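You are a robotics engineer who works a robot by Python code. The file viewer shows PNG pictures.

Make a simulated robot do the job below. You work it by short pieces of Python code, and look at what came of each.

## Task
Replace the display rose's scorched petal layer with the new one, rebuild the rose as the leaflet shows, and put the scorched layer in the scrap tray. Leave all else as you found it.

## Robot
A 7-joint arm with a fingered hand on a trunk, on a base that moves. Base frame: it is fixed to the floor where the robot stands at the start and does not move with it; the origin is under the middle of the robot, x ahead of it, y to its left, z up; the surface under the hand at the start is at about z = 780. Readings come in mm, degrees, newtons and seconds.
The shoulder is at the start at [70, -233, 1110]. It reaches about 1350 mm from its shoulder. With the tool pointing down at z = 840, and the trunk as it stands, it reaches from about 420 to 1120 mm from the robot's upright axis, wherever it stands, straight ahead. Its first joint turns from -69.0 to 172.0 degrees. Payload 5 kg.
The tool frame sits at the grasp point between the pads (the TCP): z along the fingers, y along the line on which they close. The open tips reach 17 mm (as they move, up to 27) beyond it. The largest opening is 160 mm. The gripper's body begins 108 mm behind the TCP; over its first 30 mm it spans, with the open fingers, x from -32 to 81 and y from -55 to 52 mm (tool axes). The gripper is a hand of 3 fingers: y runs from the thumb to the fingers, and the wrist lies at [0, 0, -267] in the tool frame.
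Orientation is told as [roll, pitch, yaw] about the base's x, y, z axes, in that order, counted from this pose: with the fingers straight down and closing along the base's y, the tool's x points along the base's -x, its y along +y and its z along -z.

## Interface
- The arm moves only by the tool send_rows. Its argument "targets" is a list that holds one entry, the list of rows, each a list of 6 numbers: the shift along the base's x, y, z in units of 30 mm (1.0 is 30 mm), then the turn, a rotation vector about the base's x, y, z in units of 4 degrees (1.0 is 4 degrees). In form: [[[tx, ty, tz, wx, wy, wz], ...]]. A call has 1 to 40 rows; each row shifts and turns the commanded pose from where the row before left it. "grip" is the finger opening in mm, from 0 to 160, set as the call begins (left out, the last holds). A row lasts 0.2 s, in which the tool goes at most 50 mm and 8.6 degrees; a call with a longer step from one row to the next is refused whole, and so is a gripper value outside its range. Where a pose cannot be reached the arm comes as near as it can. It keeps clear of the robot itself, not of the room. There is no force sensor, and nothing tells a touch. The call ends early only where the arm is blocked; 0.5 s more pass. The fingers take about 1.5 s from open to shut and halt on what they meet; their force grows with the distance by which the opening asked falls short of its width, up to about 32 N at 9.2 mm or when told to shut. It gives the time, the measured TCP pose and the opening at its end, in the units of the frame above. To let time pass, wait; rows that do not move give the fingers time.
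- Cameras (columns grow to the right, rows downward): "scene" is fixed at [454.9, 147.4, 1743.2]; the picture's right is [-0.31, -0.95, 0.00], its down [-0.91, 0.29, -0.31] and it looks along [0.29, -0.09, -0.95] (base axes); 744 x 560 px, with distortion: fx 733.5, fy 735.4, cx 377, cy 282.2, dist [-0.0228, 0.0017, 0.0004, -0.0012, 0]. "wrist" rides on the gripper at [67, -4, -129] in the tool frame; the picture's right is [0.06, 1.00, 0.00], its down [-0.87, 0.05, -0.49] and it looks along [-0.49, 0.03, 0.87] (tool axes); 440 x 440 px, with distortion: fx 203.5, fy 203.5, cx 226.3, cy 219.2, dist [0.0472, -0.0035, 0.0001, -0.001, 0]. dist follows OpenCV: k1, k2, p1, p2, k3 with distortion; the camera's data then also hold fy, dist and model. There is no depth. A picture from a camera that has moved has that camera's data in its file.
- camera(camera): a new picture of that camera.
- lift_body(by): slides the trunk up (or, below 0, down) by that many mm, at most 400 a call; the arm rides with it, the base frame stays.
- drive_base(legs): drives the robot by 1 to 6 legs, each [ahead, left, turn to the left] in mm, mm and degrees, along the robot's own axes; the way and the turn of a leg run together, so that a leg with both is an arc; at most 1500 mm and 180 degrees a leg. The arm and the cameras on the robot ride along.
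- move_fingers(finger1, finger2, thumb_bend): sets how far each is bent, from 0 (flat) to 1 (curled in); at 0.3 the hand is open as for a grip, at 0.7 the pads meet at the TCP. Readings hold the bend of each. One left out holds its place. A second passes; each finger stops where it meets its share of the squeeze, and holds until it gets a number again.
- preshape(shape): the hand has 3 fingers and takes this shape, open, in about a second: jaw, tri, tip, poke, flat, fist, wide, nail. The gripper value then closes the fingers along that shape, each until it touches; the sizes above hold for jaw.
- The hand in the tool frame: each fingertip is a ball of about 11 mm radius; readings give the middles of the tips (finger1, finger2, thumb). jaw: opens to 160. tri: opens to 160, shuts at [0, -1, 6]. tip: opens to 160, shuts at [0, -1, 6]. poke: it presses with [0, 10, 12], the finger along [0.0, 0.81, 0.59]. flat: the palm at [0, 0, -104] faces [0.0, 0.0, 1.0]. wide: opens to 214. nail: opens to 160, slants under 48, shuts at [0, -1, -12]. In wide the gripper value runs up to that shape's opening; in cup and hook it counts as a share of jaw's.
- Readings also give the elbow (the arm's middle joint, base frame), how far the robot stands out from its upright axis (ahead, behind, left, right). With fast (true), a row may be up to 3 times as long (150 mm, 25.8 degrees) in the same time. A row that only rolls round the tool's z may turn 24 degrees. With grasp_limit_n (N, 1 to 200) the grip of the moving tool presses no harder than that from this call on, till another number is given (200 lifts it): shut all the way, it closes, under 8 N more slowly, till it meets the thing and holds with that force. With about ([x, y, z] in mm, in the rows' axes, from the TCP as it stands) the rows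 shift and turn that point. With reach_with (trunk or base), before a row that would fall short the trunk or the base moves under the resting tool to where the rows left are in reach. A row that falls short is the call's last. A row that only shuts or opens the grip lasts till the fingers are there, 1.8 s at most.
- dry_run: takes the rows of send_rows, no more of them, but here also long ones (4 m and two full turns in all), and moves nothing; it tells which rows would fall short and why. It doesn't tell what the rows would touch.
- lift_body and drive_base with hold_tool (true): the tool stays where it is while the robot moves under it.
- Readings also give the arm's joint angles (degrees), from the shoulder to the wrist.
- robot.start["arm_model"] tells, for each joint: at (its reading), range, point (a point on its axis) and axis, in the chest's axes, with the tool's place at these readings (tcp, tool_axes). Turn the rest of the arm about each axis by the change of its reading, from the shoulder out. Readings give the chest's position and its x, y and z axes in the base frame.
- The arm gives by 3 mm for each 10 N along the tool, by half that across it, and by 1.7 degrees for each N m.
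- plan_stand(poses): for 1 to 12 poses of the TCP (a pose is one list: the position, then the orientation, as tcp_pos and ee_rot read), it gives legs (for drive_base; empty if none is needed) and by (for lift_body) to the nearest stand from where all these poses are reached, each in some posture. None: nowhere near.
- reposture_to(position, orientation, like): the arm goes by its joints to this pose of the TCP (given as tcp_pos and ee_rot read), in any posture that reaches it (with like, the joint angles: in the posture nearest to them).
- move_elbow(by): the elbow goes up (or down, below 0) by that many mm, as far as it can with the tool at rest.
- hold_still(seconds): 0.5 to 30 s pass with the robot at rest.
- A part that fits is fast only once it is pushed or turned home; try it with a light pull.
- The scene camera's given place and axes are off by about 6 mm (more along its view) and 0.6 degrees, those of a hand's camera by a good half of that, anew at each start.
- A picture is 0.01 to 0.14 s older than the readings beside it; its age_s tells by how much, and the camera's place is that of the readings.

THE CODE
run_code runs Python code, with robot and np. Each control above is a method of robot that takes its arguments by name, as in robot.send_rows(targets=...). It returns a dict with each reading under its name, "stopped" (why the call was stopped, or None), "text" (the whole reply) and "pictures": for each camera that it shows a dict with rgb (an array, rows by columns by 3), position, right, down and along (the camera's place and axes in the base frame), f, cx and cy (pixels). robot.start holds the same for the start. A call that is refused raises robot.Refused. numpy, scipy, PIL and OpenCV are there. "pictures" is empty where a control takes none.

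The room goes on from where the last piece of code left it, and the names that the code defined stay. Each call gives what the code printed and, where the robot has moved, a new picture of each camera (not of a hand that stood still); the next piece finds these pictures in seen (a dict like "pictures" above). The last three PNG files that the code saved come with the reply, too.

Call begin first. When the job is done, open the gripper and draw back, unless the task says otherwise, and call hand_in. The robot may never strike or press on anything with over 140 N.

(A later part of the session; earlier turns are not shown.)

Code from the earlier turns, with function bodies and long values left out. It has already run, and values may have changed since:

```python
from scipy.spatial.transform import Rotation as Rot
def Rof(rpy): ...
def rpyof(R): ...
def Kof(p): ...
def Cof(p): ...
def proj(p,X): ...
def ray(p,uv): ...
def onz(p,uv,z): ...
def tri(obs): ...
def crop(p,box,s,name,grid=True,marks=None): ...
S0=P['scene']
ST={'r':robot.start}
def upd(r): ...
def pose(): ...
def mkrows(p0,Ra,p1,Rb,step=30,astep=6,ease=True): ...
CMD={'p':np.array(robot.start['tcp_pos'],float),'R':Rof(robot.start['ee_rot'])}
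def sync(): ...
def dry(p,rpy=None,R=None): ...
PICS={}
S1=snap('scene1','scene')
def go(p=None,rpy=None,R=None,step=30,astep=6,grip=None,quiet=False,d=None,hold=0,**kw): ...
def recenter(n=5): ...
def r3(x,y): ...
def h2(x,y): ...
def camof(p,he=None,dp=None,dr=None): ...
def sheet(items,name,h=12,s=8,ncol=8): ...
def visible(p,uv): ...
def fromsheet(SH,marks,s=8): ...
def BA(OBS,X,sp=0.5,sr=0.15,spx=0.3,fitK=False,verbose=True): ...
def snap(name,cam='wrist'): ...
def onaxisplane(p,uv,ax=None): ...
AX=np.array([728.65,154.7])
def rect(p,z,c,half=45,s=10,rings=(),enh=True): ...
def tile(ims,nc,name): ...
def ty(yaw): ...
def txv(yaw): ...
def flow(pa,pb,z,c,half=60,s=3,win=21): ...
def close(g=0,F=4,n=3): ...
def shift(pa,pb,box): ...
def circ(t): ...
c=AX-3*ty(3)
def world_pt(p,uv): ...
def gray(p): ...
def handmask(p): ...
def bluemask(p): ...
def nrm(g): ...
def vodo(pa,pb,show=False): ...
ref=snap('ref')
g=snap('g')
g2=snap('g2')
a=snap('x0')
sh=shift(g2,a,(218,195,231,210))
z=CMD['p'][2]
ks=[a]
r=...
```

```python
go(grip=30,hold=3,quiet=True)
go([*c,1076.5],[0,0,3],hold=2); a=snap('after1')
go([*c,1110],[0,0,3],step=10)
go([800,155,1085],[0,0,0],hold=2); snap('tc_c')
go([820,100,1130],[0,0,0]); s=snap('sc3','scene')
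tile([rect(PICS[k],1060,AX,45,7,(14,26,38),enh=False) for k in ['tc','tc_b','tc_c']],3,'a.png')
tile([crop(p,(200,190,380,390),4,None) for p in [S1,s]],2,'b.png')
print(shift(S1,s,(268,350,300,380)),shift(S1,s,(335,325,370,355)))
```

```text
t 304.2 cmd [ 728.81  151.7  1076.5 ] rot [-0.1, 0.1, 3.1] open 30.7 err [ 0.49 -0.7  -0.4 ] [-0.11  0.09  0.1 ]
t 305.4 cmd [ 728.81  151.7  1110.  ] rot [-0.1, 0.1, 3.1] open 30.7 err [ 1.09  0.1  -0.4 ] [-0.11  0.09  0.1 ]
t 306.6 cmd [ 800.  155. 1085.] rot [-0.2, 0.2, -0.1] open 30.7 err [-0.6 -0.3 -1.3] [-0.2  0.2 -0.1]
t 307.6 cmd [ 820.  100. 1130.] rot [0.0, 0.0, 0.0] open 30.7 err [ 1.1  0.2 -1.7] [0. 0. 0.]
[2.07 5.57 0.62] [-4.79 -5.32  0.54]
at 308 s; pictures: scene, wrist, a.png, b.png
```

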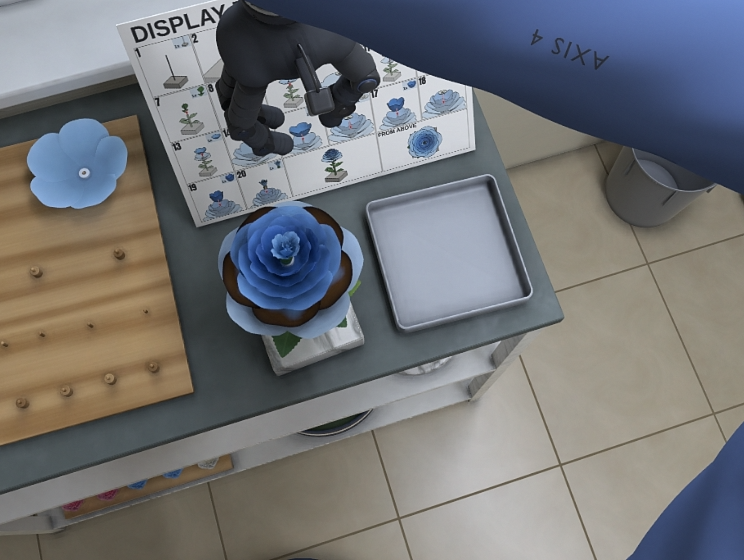

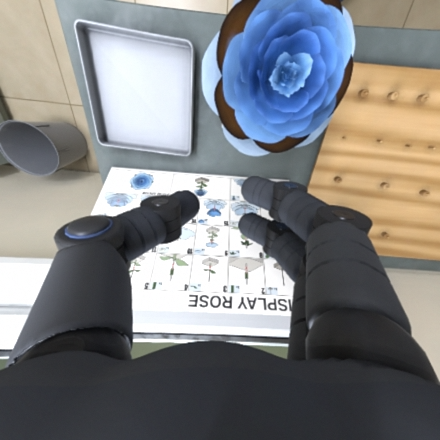

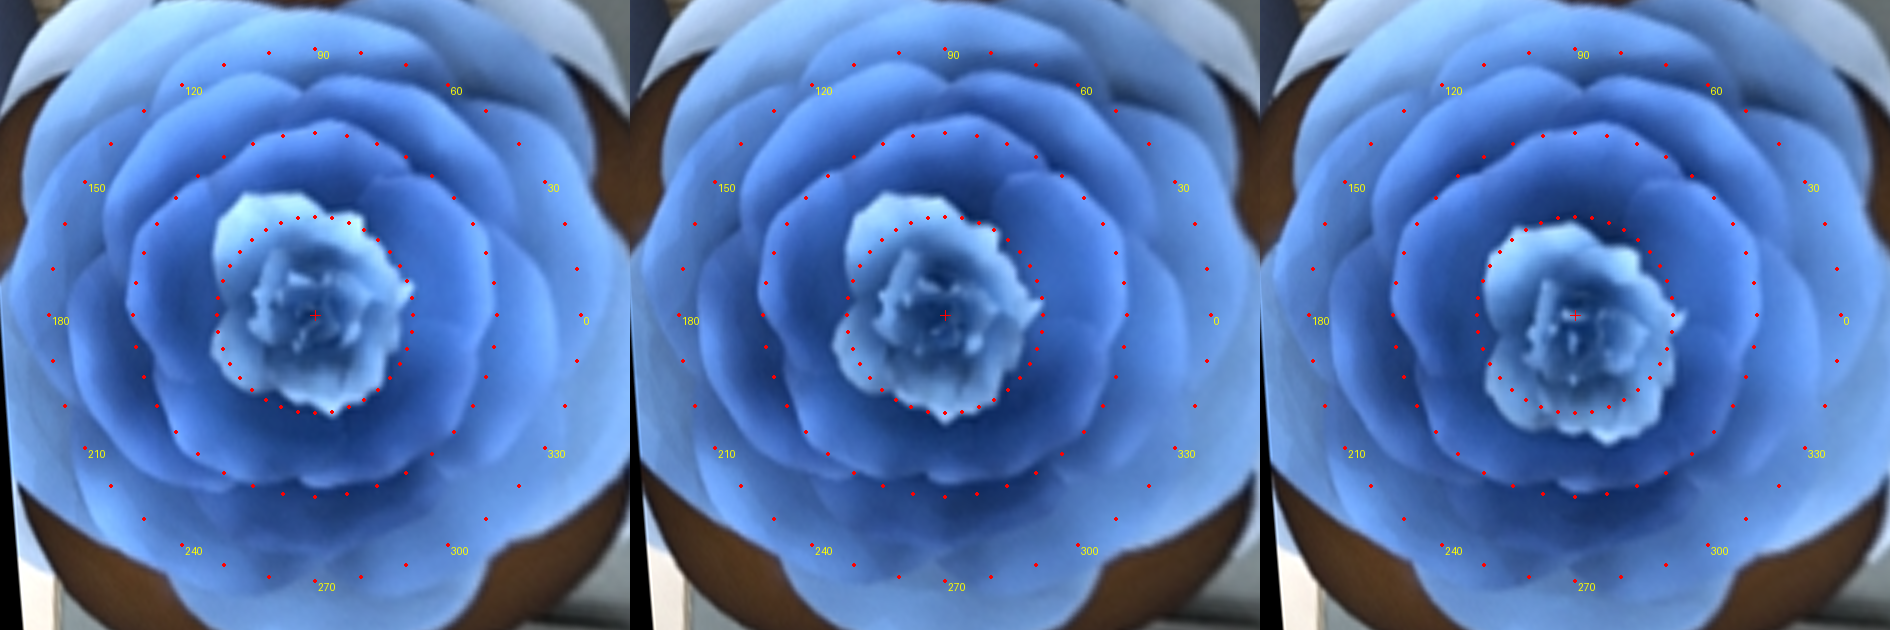

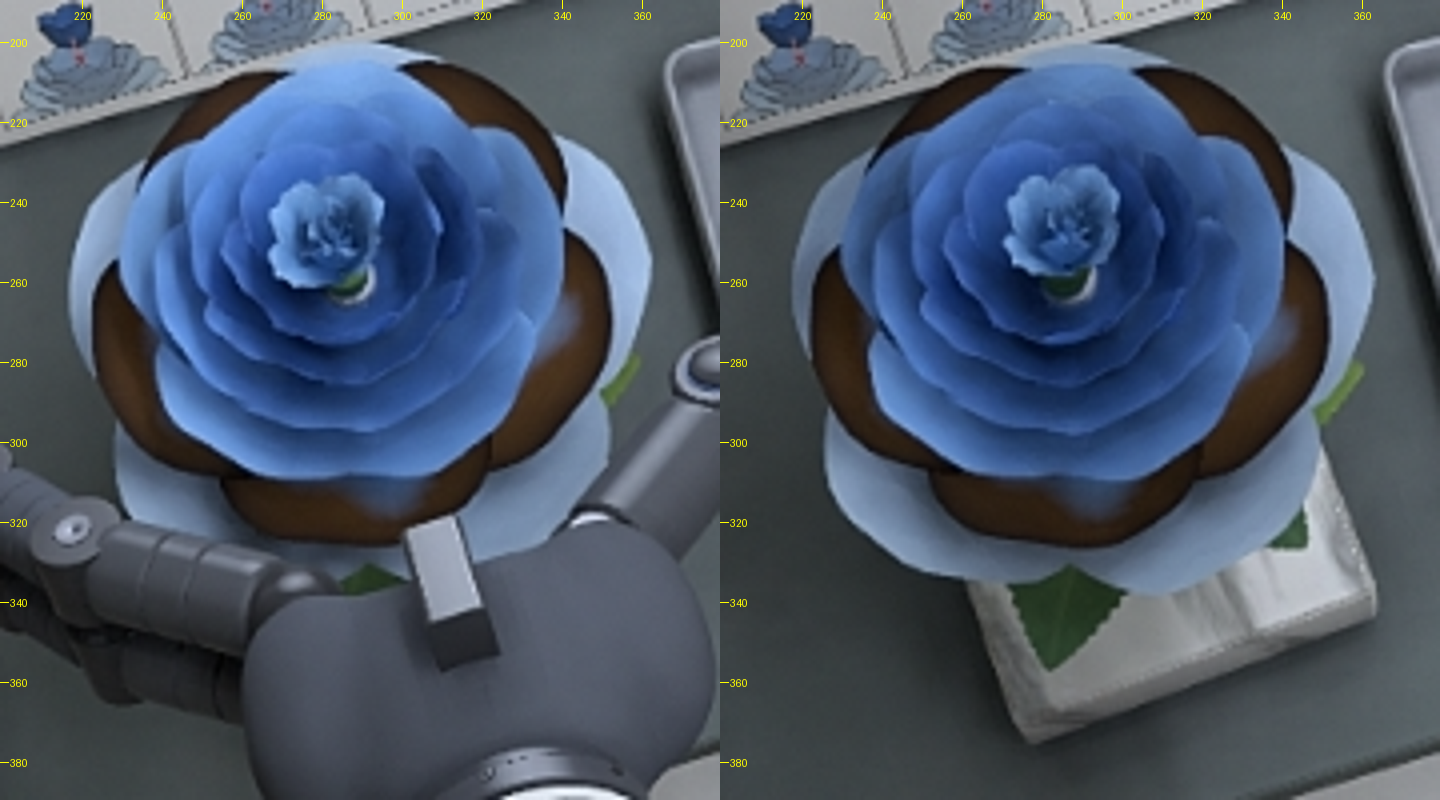

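```python
print(shift(S0,s,(268,350,300,380)),shift(S0,s,(335,325,370,355)))
def sideviews(tag,z=1050,both=True):
    go([731,155,1110],[0,0,CMD_yaw()],grip=160,hold=4,grasp_limit_n=200,quiet=True)
    go([731,155,1110],[0,0,90],astep=8,quiet=True)
    go([731,155,z+35],[0,-28,90],hold=2,quiet=True); snap('u90_'+tag)
    go([731,165,z],[0,-58,90],hold=2,quiet=True); snap('v90_'+tag)
    go([731,155,1100],[0,-28,90],quiet=True)
    go([731,155,1110],[0,0,0],astep=8,quiet=True)
    if both:
        go([731,155,z+35],[0,-25,0],hold=2,quiet=True); snap('u0_'+tag)
        go([731,155,z+35],[0,-28,-80],hold=2,quiet=True); snap('u280_'+tag)
        go([731,145,z],[0,-58,-80],hold=2,quiet=True); snap('v280_'+tag)
        go([731,155,1110],[0,-28,-80],quiet=True)
        go([731,155,1110],[0,0,0],quiet=True)
def CMD_yaw(): return float(rpyof(CMD['R'])[2])
sideviews('c')
tile([crop(PICS[k],(180,180,270,245),7,None) for k in ['v90','v90_b','v90_c','v280','v280','v280_c']],3,'a.png')
tile([crop(PICS[k],(185,135,265,215),7,None) for k in ['u0','u90','u280','u0_c','u90_c','u280_c']],3,'b.png')
```

```text
[-0.96 -0.16  0.98] [0.2  0.68 0.98]
at 332 s; pictures: scene, wrist, a.png, b.png
```

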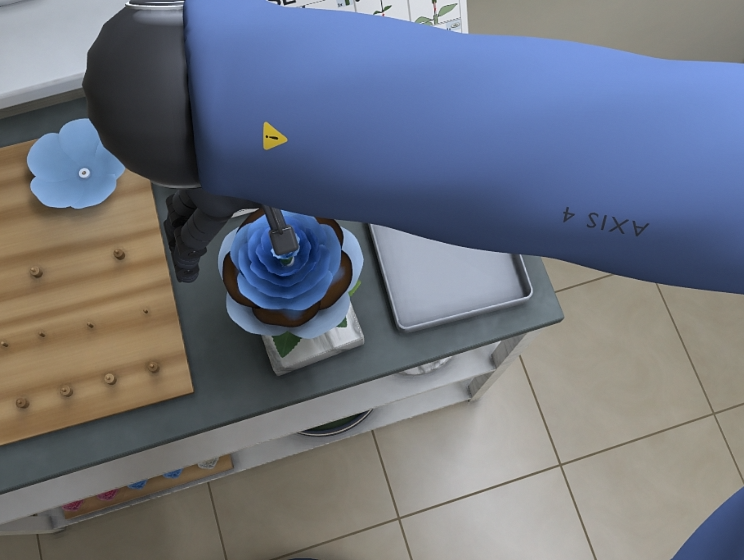

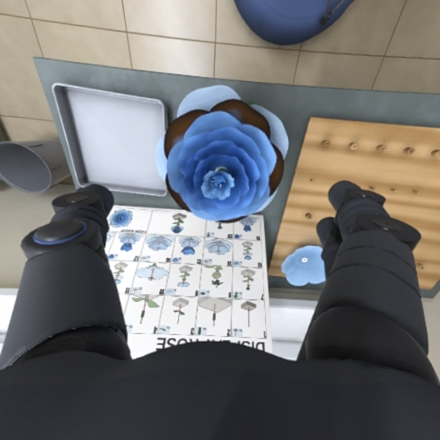

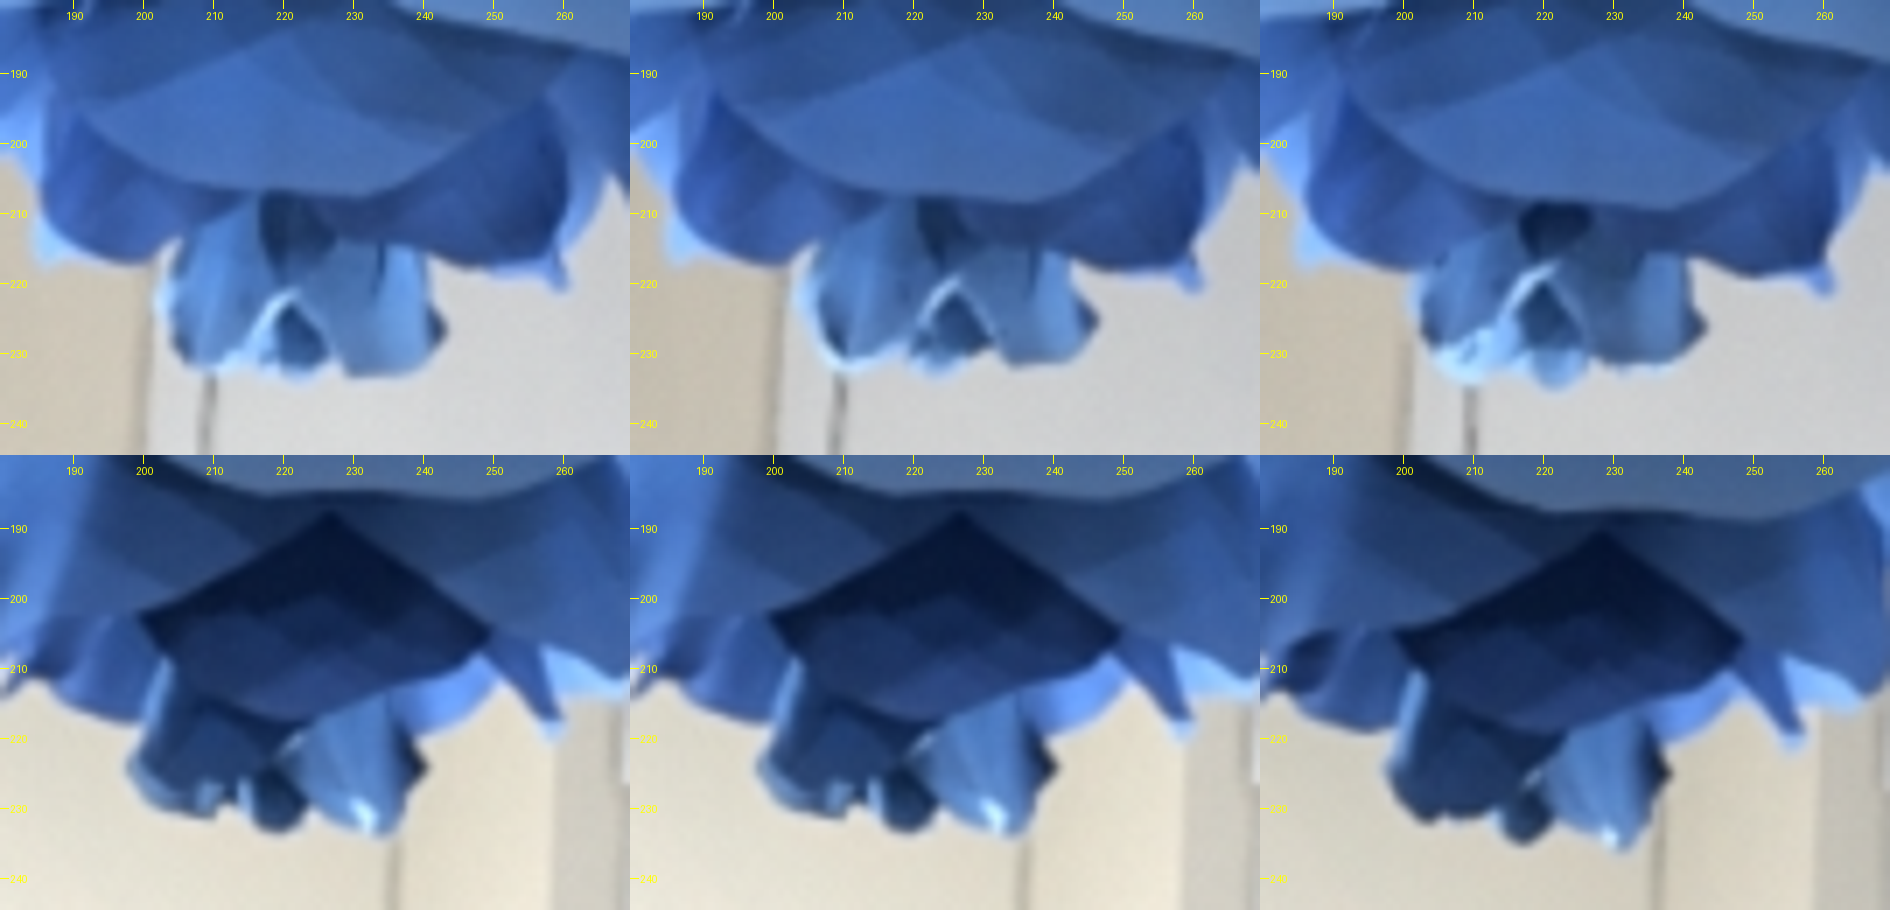

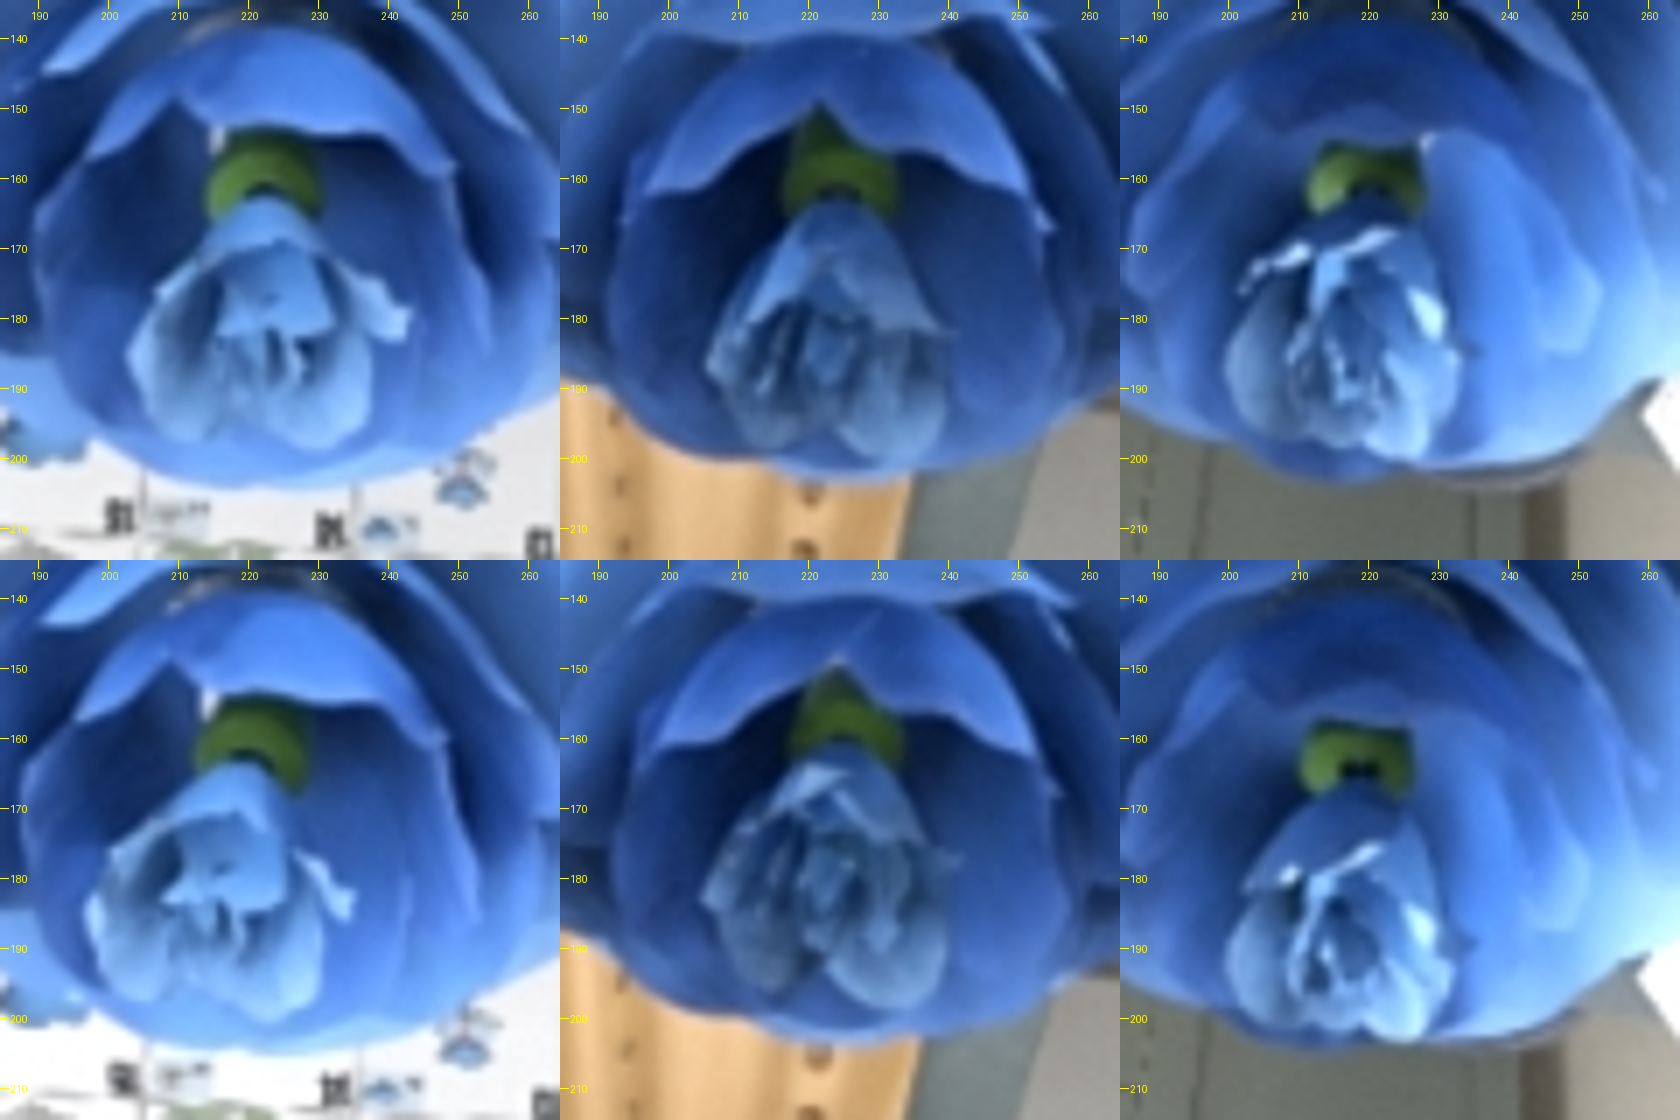

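```python
def rows_raw(rows,**kw):
    r=upd(robot.send_rows(targets=[[list(map(float,x)) for x in rows]],**kw))
    if r['stopped'] or 'out of reach' in r['text']:
        print('STOPPED',r['text']); sync(); raise RuntimeError('move failed')
    for x in rows:
        CMD['p']=CMD['p']+np.array(x[:3])*30; CMD['R']=Rot.from_rotvec(np.array(x[3:])*4,degrees=True).as_matrix()@CMD['R']
    return r
c=AX-3*ty(3)
go([c[0],c[1]-3.5,1090],[0,0,3],grip=29,hold=8,quiet=True)
go([c[0],c[1]-3.5,1076],step=5,hold=1,quiet=True); ref=snap('ref')
go([c[0],c[1]-3.5,1070.3],step=2,hold=1,quiet=True); a0=snap('a0'); print(vodo(ref,a0)[0])
r=close(12,8); a1=snap('a1'); print(circ(r['fingertips']))
go([*c,1070.3],step=2,hold=1,quiet=True); a2=snap('a2'); print(vodo(ref,a2)[0])
go(grip=28,hold=3,quiet=True); go([*c,1069],step=2,hold=1,quiet=True); a3=snap('a3'); print(vodo(ref,a3)[0])
tile([crop(k,(180,160,270,250),6,None) for k in [a0,a1,a2,a3]],2,'a.png')
```

```text
[ 0.49 -0.01  0.48  0.07 -0.06  0.03]
t 344.0 open 13.4 [[15.3, 14.8, 6.3], [-15.2, 15.7, 5.3], [0.3, -16.8, 4.4]] [0.68, 0.68, 0.67] err [ 0.19  0.4  -0.2 ] [-0.3   0.08  0.1 ]
(array([-0.32,  2.85]), np.float64(19.662097077749845))
[ 0.27 -0.75  1.55 -0.19 -0.12  0.01]
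[ 0.48  0.48  0.62  0.05 -0.05  0.02]
at 348 s; pictures: scene, wrist, a.png
```

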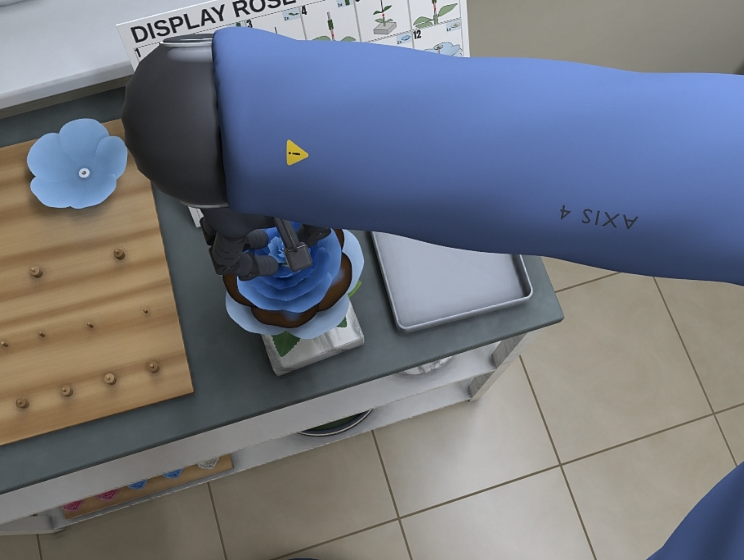

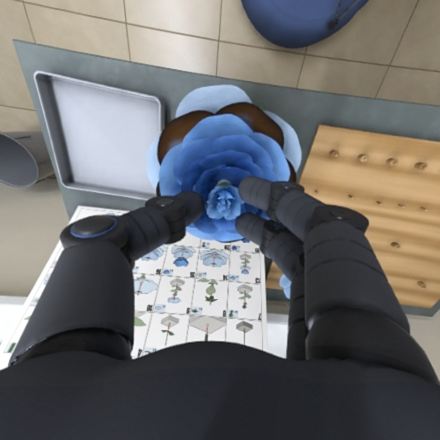

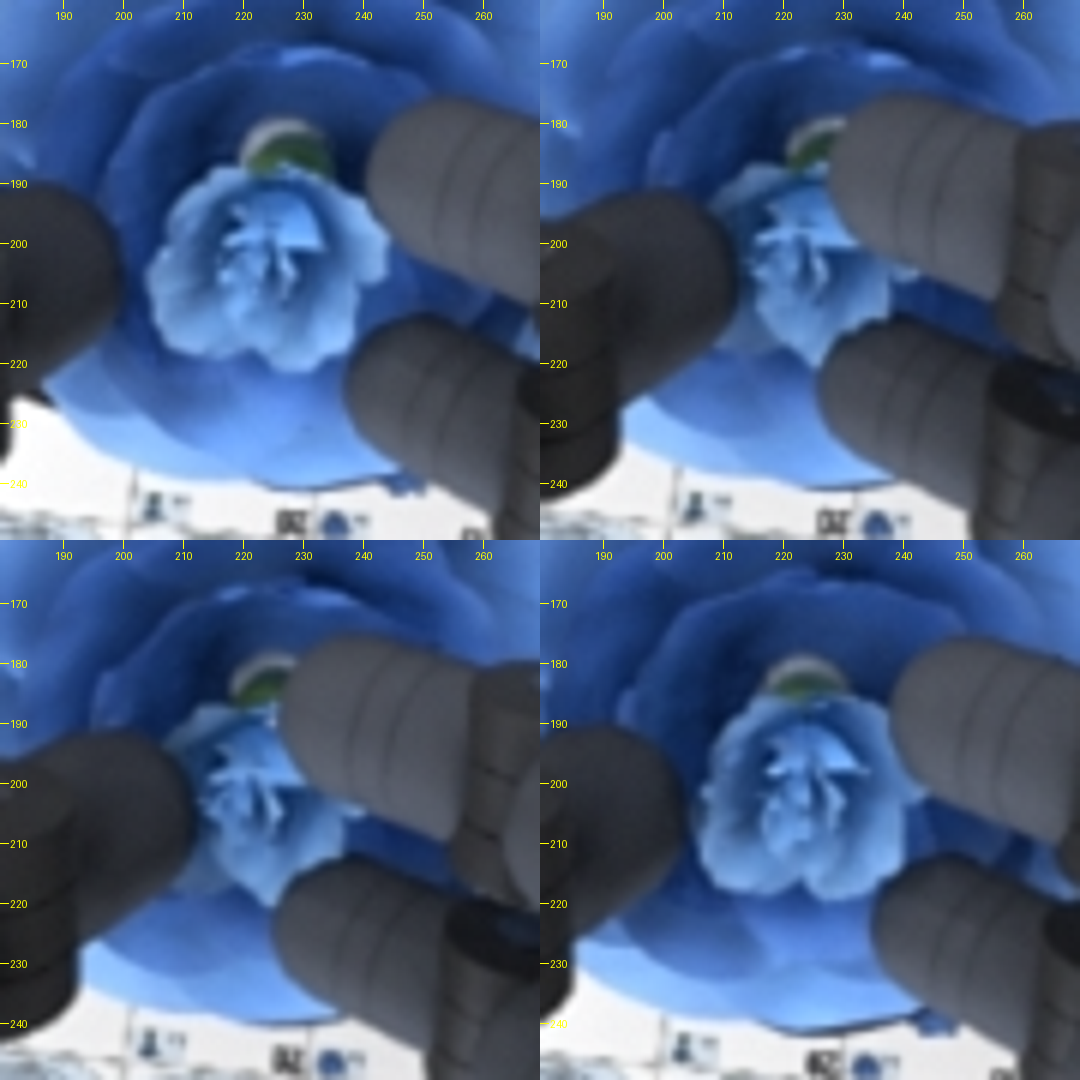

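```python
r=close(12,8); a4=snap('a4'); print(circ(r['fingertips']),vodo(ref,a4)[0])
r=go(hold=6,quiet=True); print(r['opening'],r['fingertips'])
tile([crop(k,(180,160,270,250),8,None) for k in [a3,a4]],2,'a.png')
```

```text
t 354.7 open 12.0 [[15.5, 15.0, 6.0], [-15.0, 15.9, 6.4], [0.1, -18.2, 4.4]] [0.68, 0.67, 0.67] err [ 0.89 -0.6   1.6 ] [-0.42  0.28  0.  ]
(array([-0.14,  2.09]), np.float64(20.286513749998964)) [ 0.08 -0.21  1.44 -0.09 -0.03  0.01]
11.7 [[14.6, 16.5, 5.8], [-15.0, 15.9, 6.4], [0.1, -18.2, 4.4]]
at 357 s; pictures: scene, wrist, a.png
```

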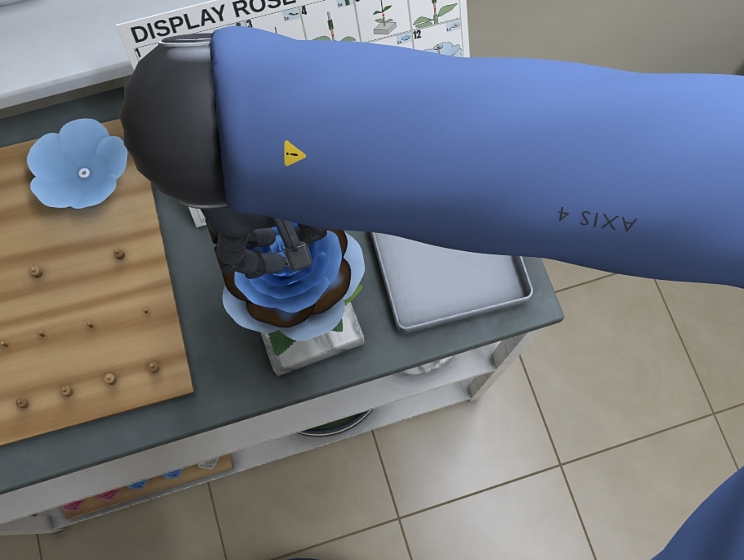

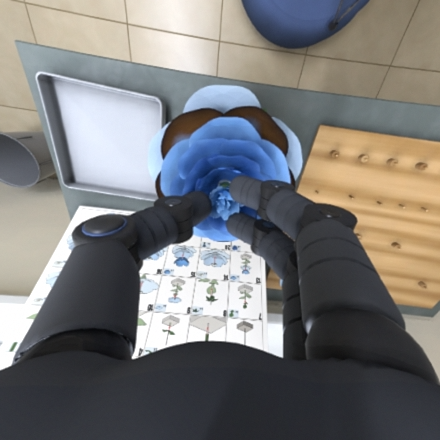

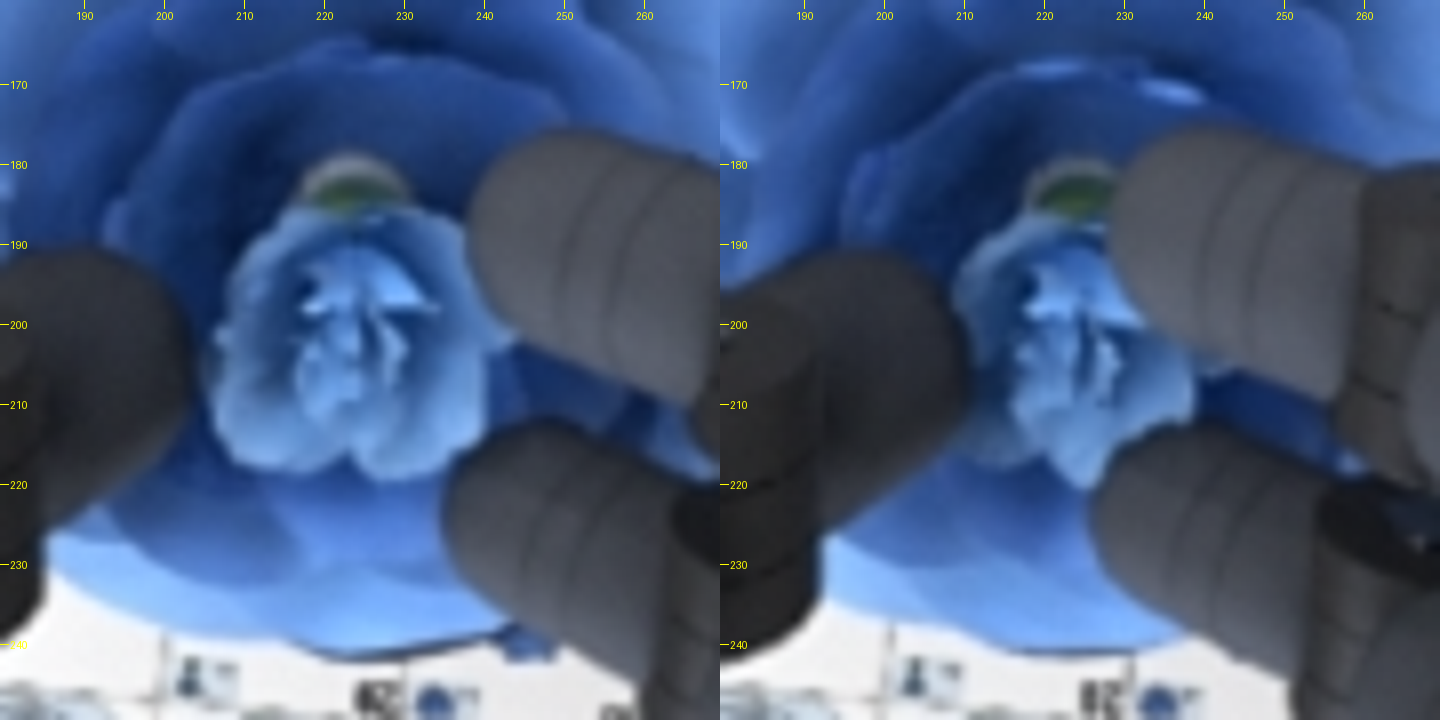

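```python
go(d=[0,0,2],step=1,quiet=True)
go(grip=40,hold=3,quiet=True)
go(d=[0,0,30],step=10,quiet=True)
go([799,155,1100],[0,0,0],hold=2,grip=160,grasp_limit_n=200,quiet=True);go(hold=6,quiet=True); snap('tc_d')
go([820,100,1130],[0,0,0],quiet=True); s=snap('sc4','scene')
tile([rect(PICS[k],1015,AX,90,5,(50,63,76),enh=False) for k in ['tc','tc_d']],2,'a.png')
tile([crop(p,(200,190,380,390),4,None) for p in [S0,s]],2,'b.png')
print(shift(S0,s,(270,364,290,380)),shift(S0,s,(352,325,370,350)))
```

```text
[-0.35 -0.04  0.99] [-0.   -0.08  1.  ]
at 368 s; pictures: scene, wrist, a.png, b.png
```

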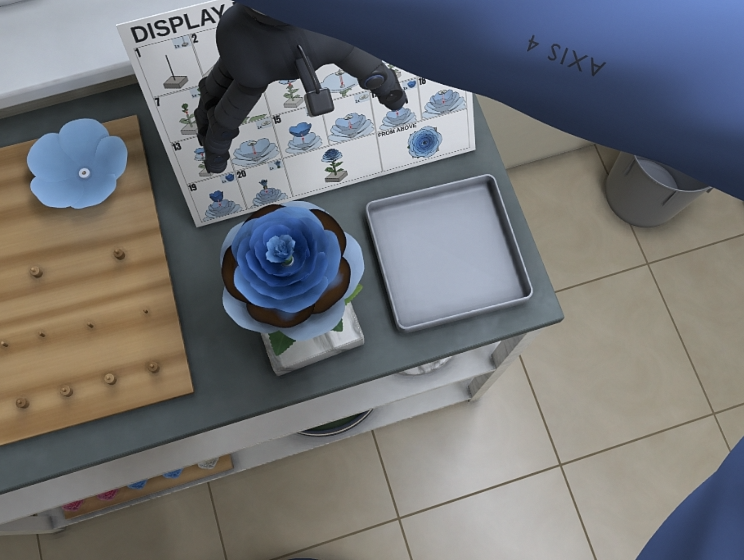

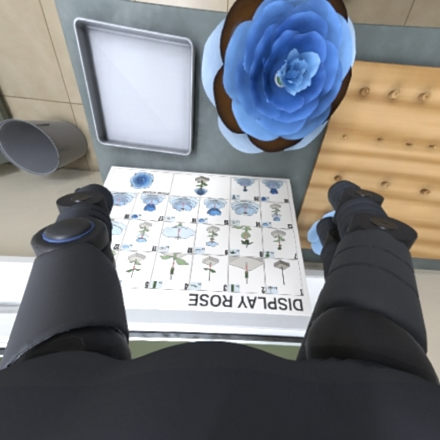

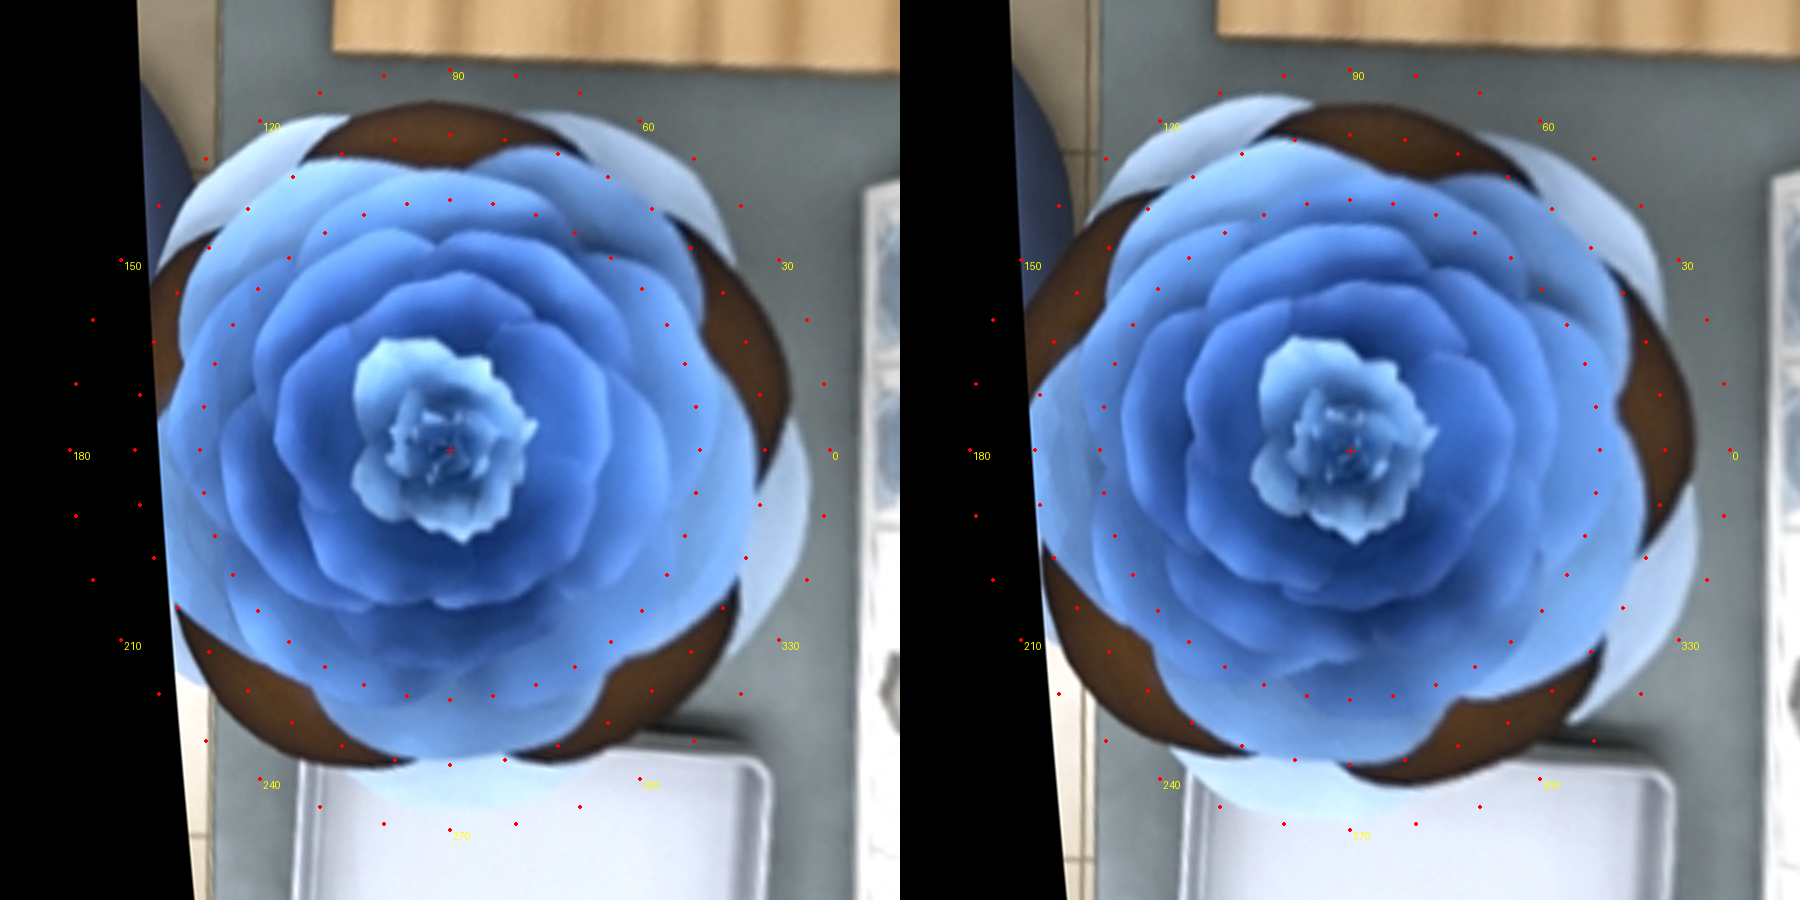

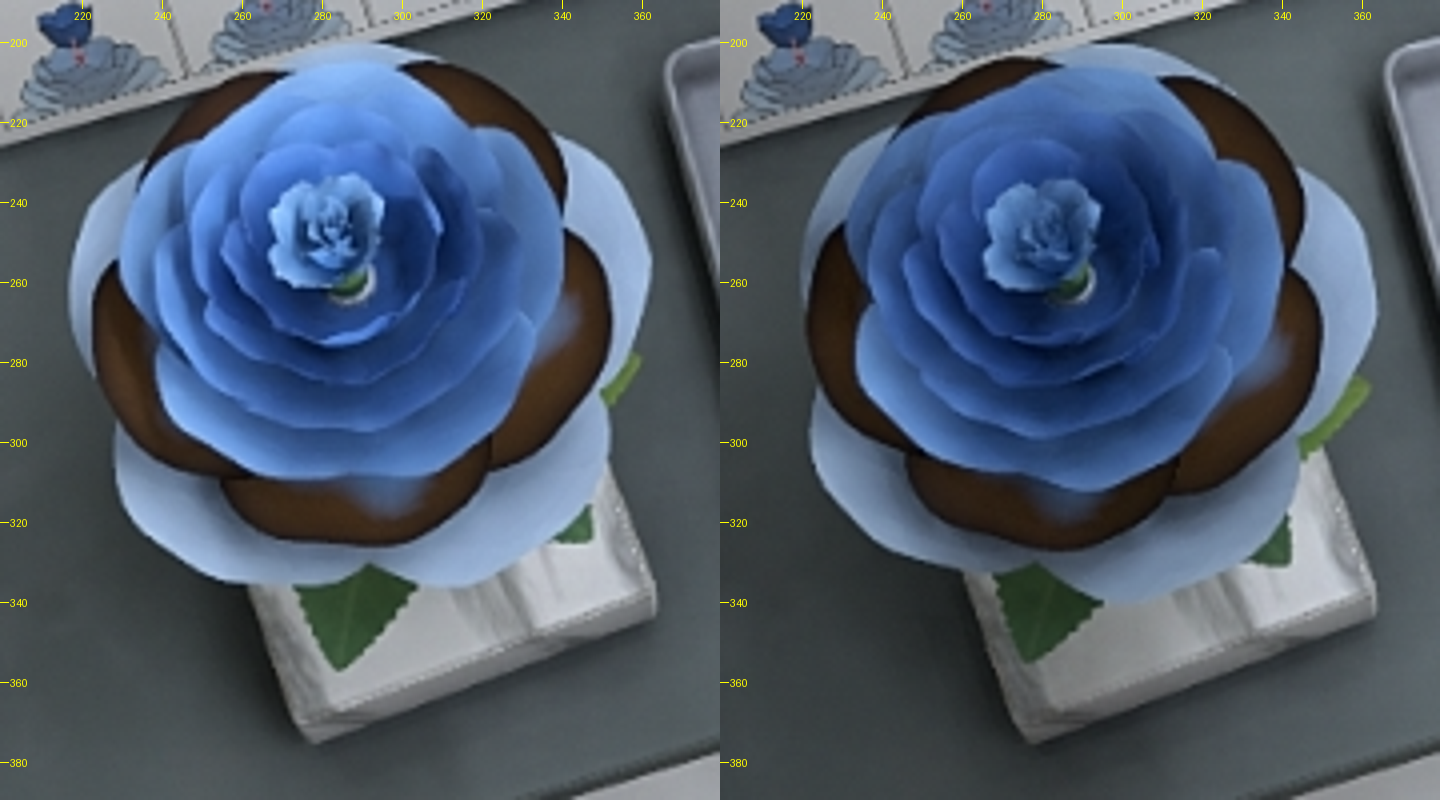

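```python
yaw=-17; c=AX-3*ty(yaw)
go([*c,1095],[0,0,yaw],grip=28,hold=8,quiet=True)
go([*c,1076],step=5,hold=1,quiet=True); ref=snap('ref')
go([*c,1068.6],step=2,hold=1,quiet=True); a0=snap('a0'); print(vodo(ref,a0)[0],ST['r']['fingertips'])
r=close(10,10); a1=snap('a1'); print(circ(r['fingertips']),vodo(ref,a1)[0])
r=go(d=[0,0,3.5],step=3.5,quiet=True); a2=snap('a2'); print(r['opening'],circ(r['fingertips']),vodo(ref,a2)[0],shift(a1,a2,(218,195,231,210)))
tile([crop(k,(180,160,270,250),6,None) for k in [a0,a1,a2]],3,'a.png')
```

```text
[-0.4  -0.26  0.2   0.06 -0.07 -0.02] [[15.2, 23.8, 5.5], [-14.8, 23.7, 6.7], [-0.4, -26.2, 5.4]]
t 376.3 open 19.2 [[14.5, 20.1, 6.3], [-15.1, 21.4, 6.2], [0.3, -16.9, 3.7]] [0.66, 0.65, 0.66] err [0.43 0.47 2.  ] [-0.06 -0.19 -0.  ]
(array([-1.  ,  4.82]), np.float64(21.762412278813006)) [ 0.3  -0.29  1.32  0.19 -0.07  0.03]
18.4 (array([-0.25,  5.05]), np.float64(20.445579051698918)) [-0.56  0.04  0.63  0.09 -0.06  0.02] [-0.64 -1.25  0.95]
at 377 s; pictures: scene, wrist, a.png
```

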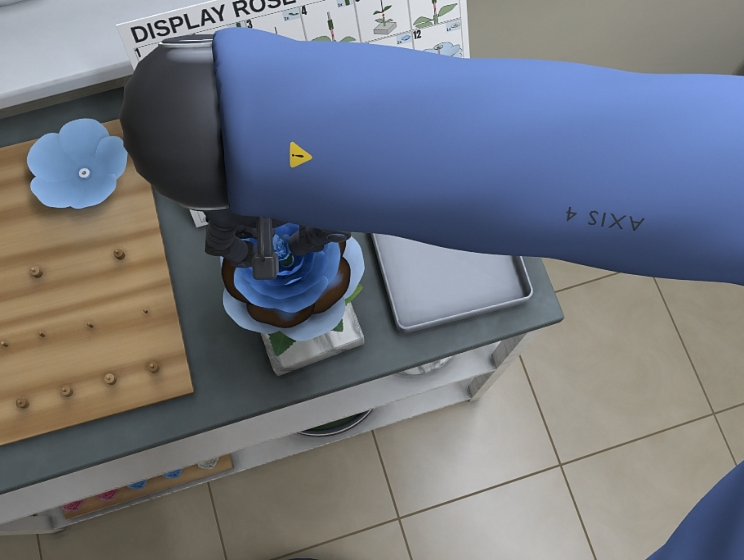

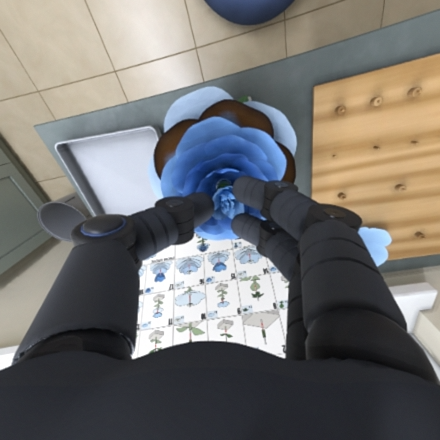

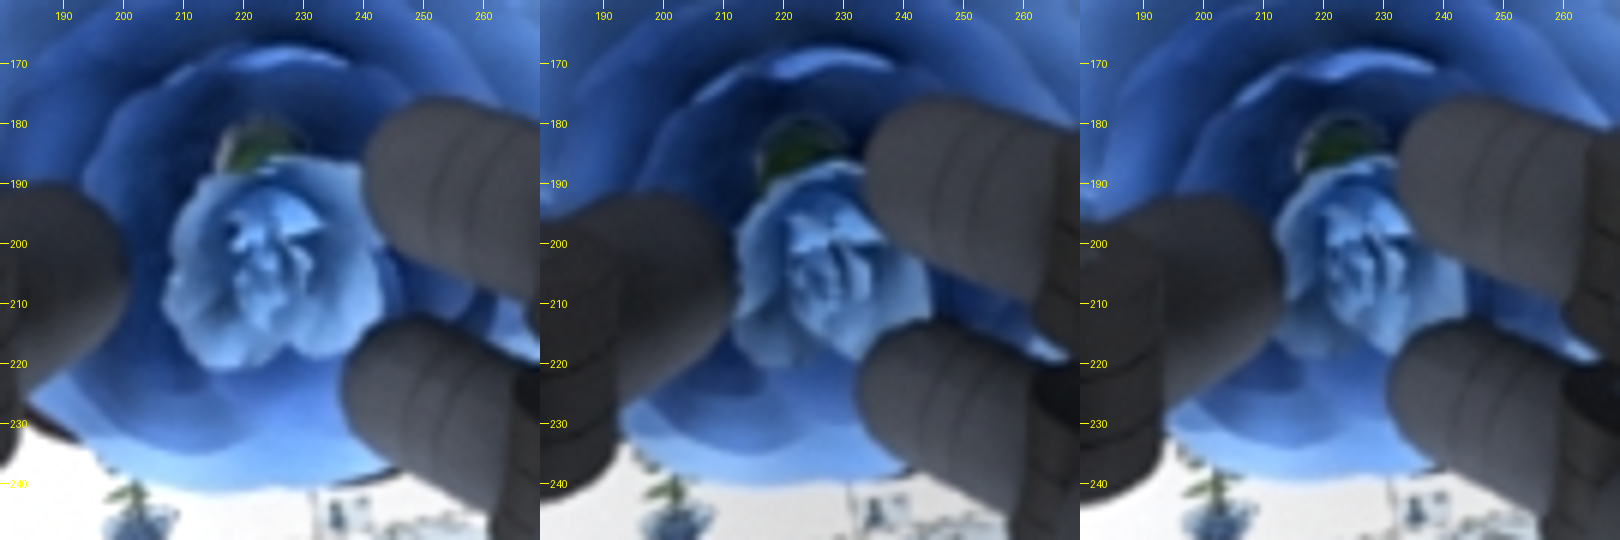

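```python
go(grip=40,hold=3,quiet=True)
go(d=[0,0,20],step=10,quiet=True)
yaw=-9; c=AX.copy()
go([*c,1095],[0,0,yaw],grip=140,grasp_limit_n=200,hold=7,quiet=True)
go([*c,1035],step=15,hold=1,quiet=True); ref=snap('ref'); t0=ST['r']['fingertips']; print(t0)
ks=[ref]
for z in [1026,1022,1018.5]:
    r=go([*c,z],step=3,hold=1,quiet=True); a=snap('tmp'); print('z',z,r['fingertips'],vodo(ref,a)[0])
    r=close(95,2.5); t=np.array(r['fingertips']); a=snap(f'L3p{z}'); ks.append(a); print('   ball z',z-t[:,2],'r',np.hypot(t[:,0],t[:,1]),vodo(ref,a)[0])
    go(grip=138,hold=4,quiet=True,grasp_limit_n=10)
tile([crop(k,(110,90,340,290),4,None) for k in ks],2,'a.png')
```

```text
[[15.4, 80.8, 6.1], [-14.9, 81.3, 5.7], [0.1, -81.8, 5.2]]
z 1026 [[15.4, 80.8, 6.1], [-14.9, 81.3, 5.7], [0.1, -81.8, 5.2]] [-0.69 -0.47  0.19  0.05 -0.12 -0.04]
t 391.6 open 95.0 [[15.2, 58.1, 6.1], [-14.3, 57.8, 5.9], [0.0, -61.5, 3.6]] [0.46, 0.46, 0.46] err [-1.15 -1.   -1.2 ] [0.03 0.2  0.1 ]
   ball z [1019.9 1020.1 1022.4] r [60.06 59.54 61.5 ] [-0.42 -0.58 -0.11  0.02 -0.11 -0.01]
z 1022 [[15.2, 78.9, 7.7], [-14.2, 80.2, 5.7], [0.0, -81.2, 5.1]] [ 0.26 -0.24  0.44  0.06 -0.1  -0.03]
t 401.5 open 95.3 [[14.1, 56.5, 6.3], [-15.4, 58.1, 5.3], [0.2, -61.4, 4.7]] [0.47, 0.46, 0.46] err [-0.35 -0.2  -1.4 ] [-0.07  0.21  0.1 ]
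   ball z [1015.7 1016.7 1017.3] r [58.23 60.11 61.4 ] [-0.62 -0.04 -0.04 -0.01 -0.09 -0.02]
z 1018.5 [[14.6, 80.3, 6.6], [-15.4, 79.4, 4.9], [-0.1, -81.1, 4.8]] [-0.17 -0.08  0.11  0.06 -0.13 -0.03]
t 409.2 open 103.9 [[14.6, 61.3, 6.2], [-14.8, 63.0, 6.5], [-0.4, -63.7, 4.3]] [0.45, 0.44, 0.44] err [-1.05  1.1  -0.5 ] [0.03 0.2  0.1 ]
   ball z [1012.3 1012.  1014.2] r [63.01 64.72 63.7 ] [ 0.27  0.1   0.64  0.03 -0.11 -0.03]
at 411 s; pictures: scene, wrist, a.png
```

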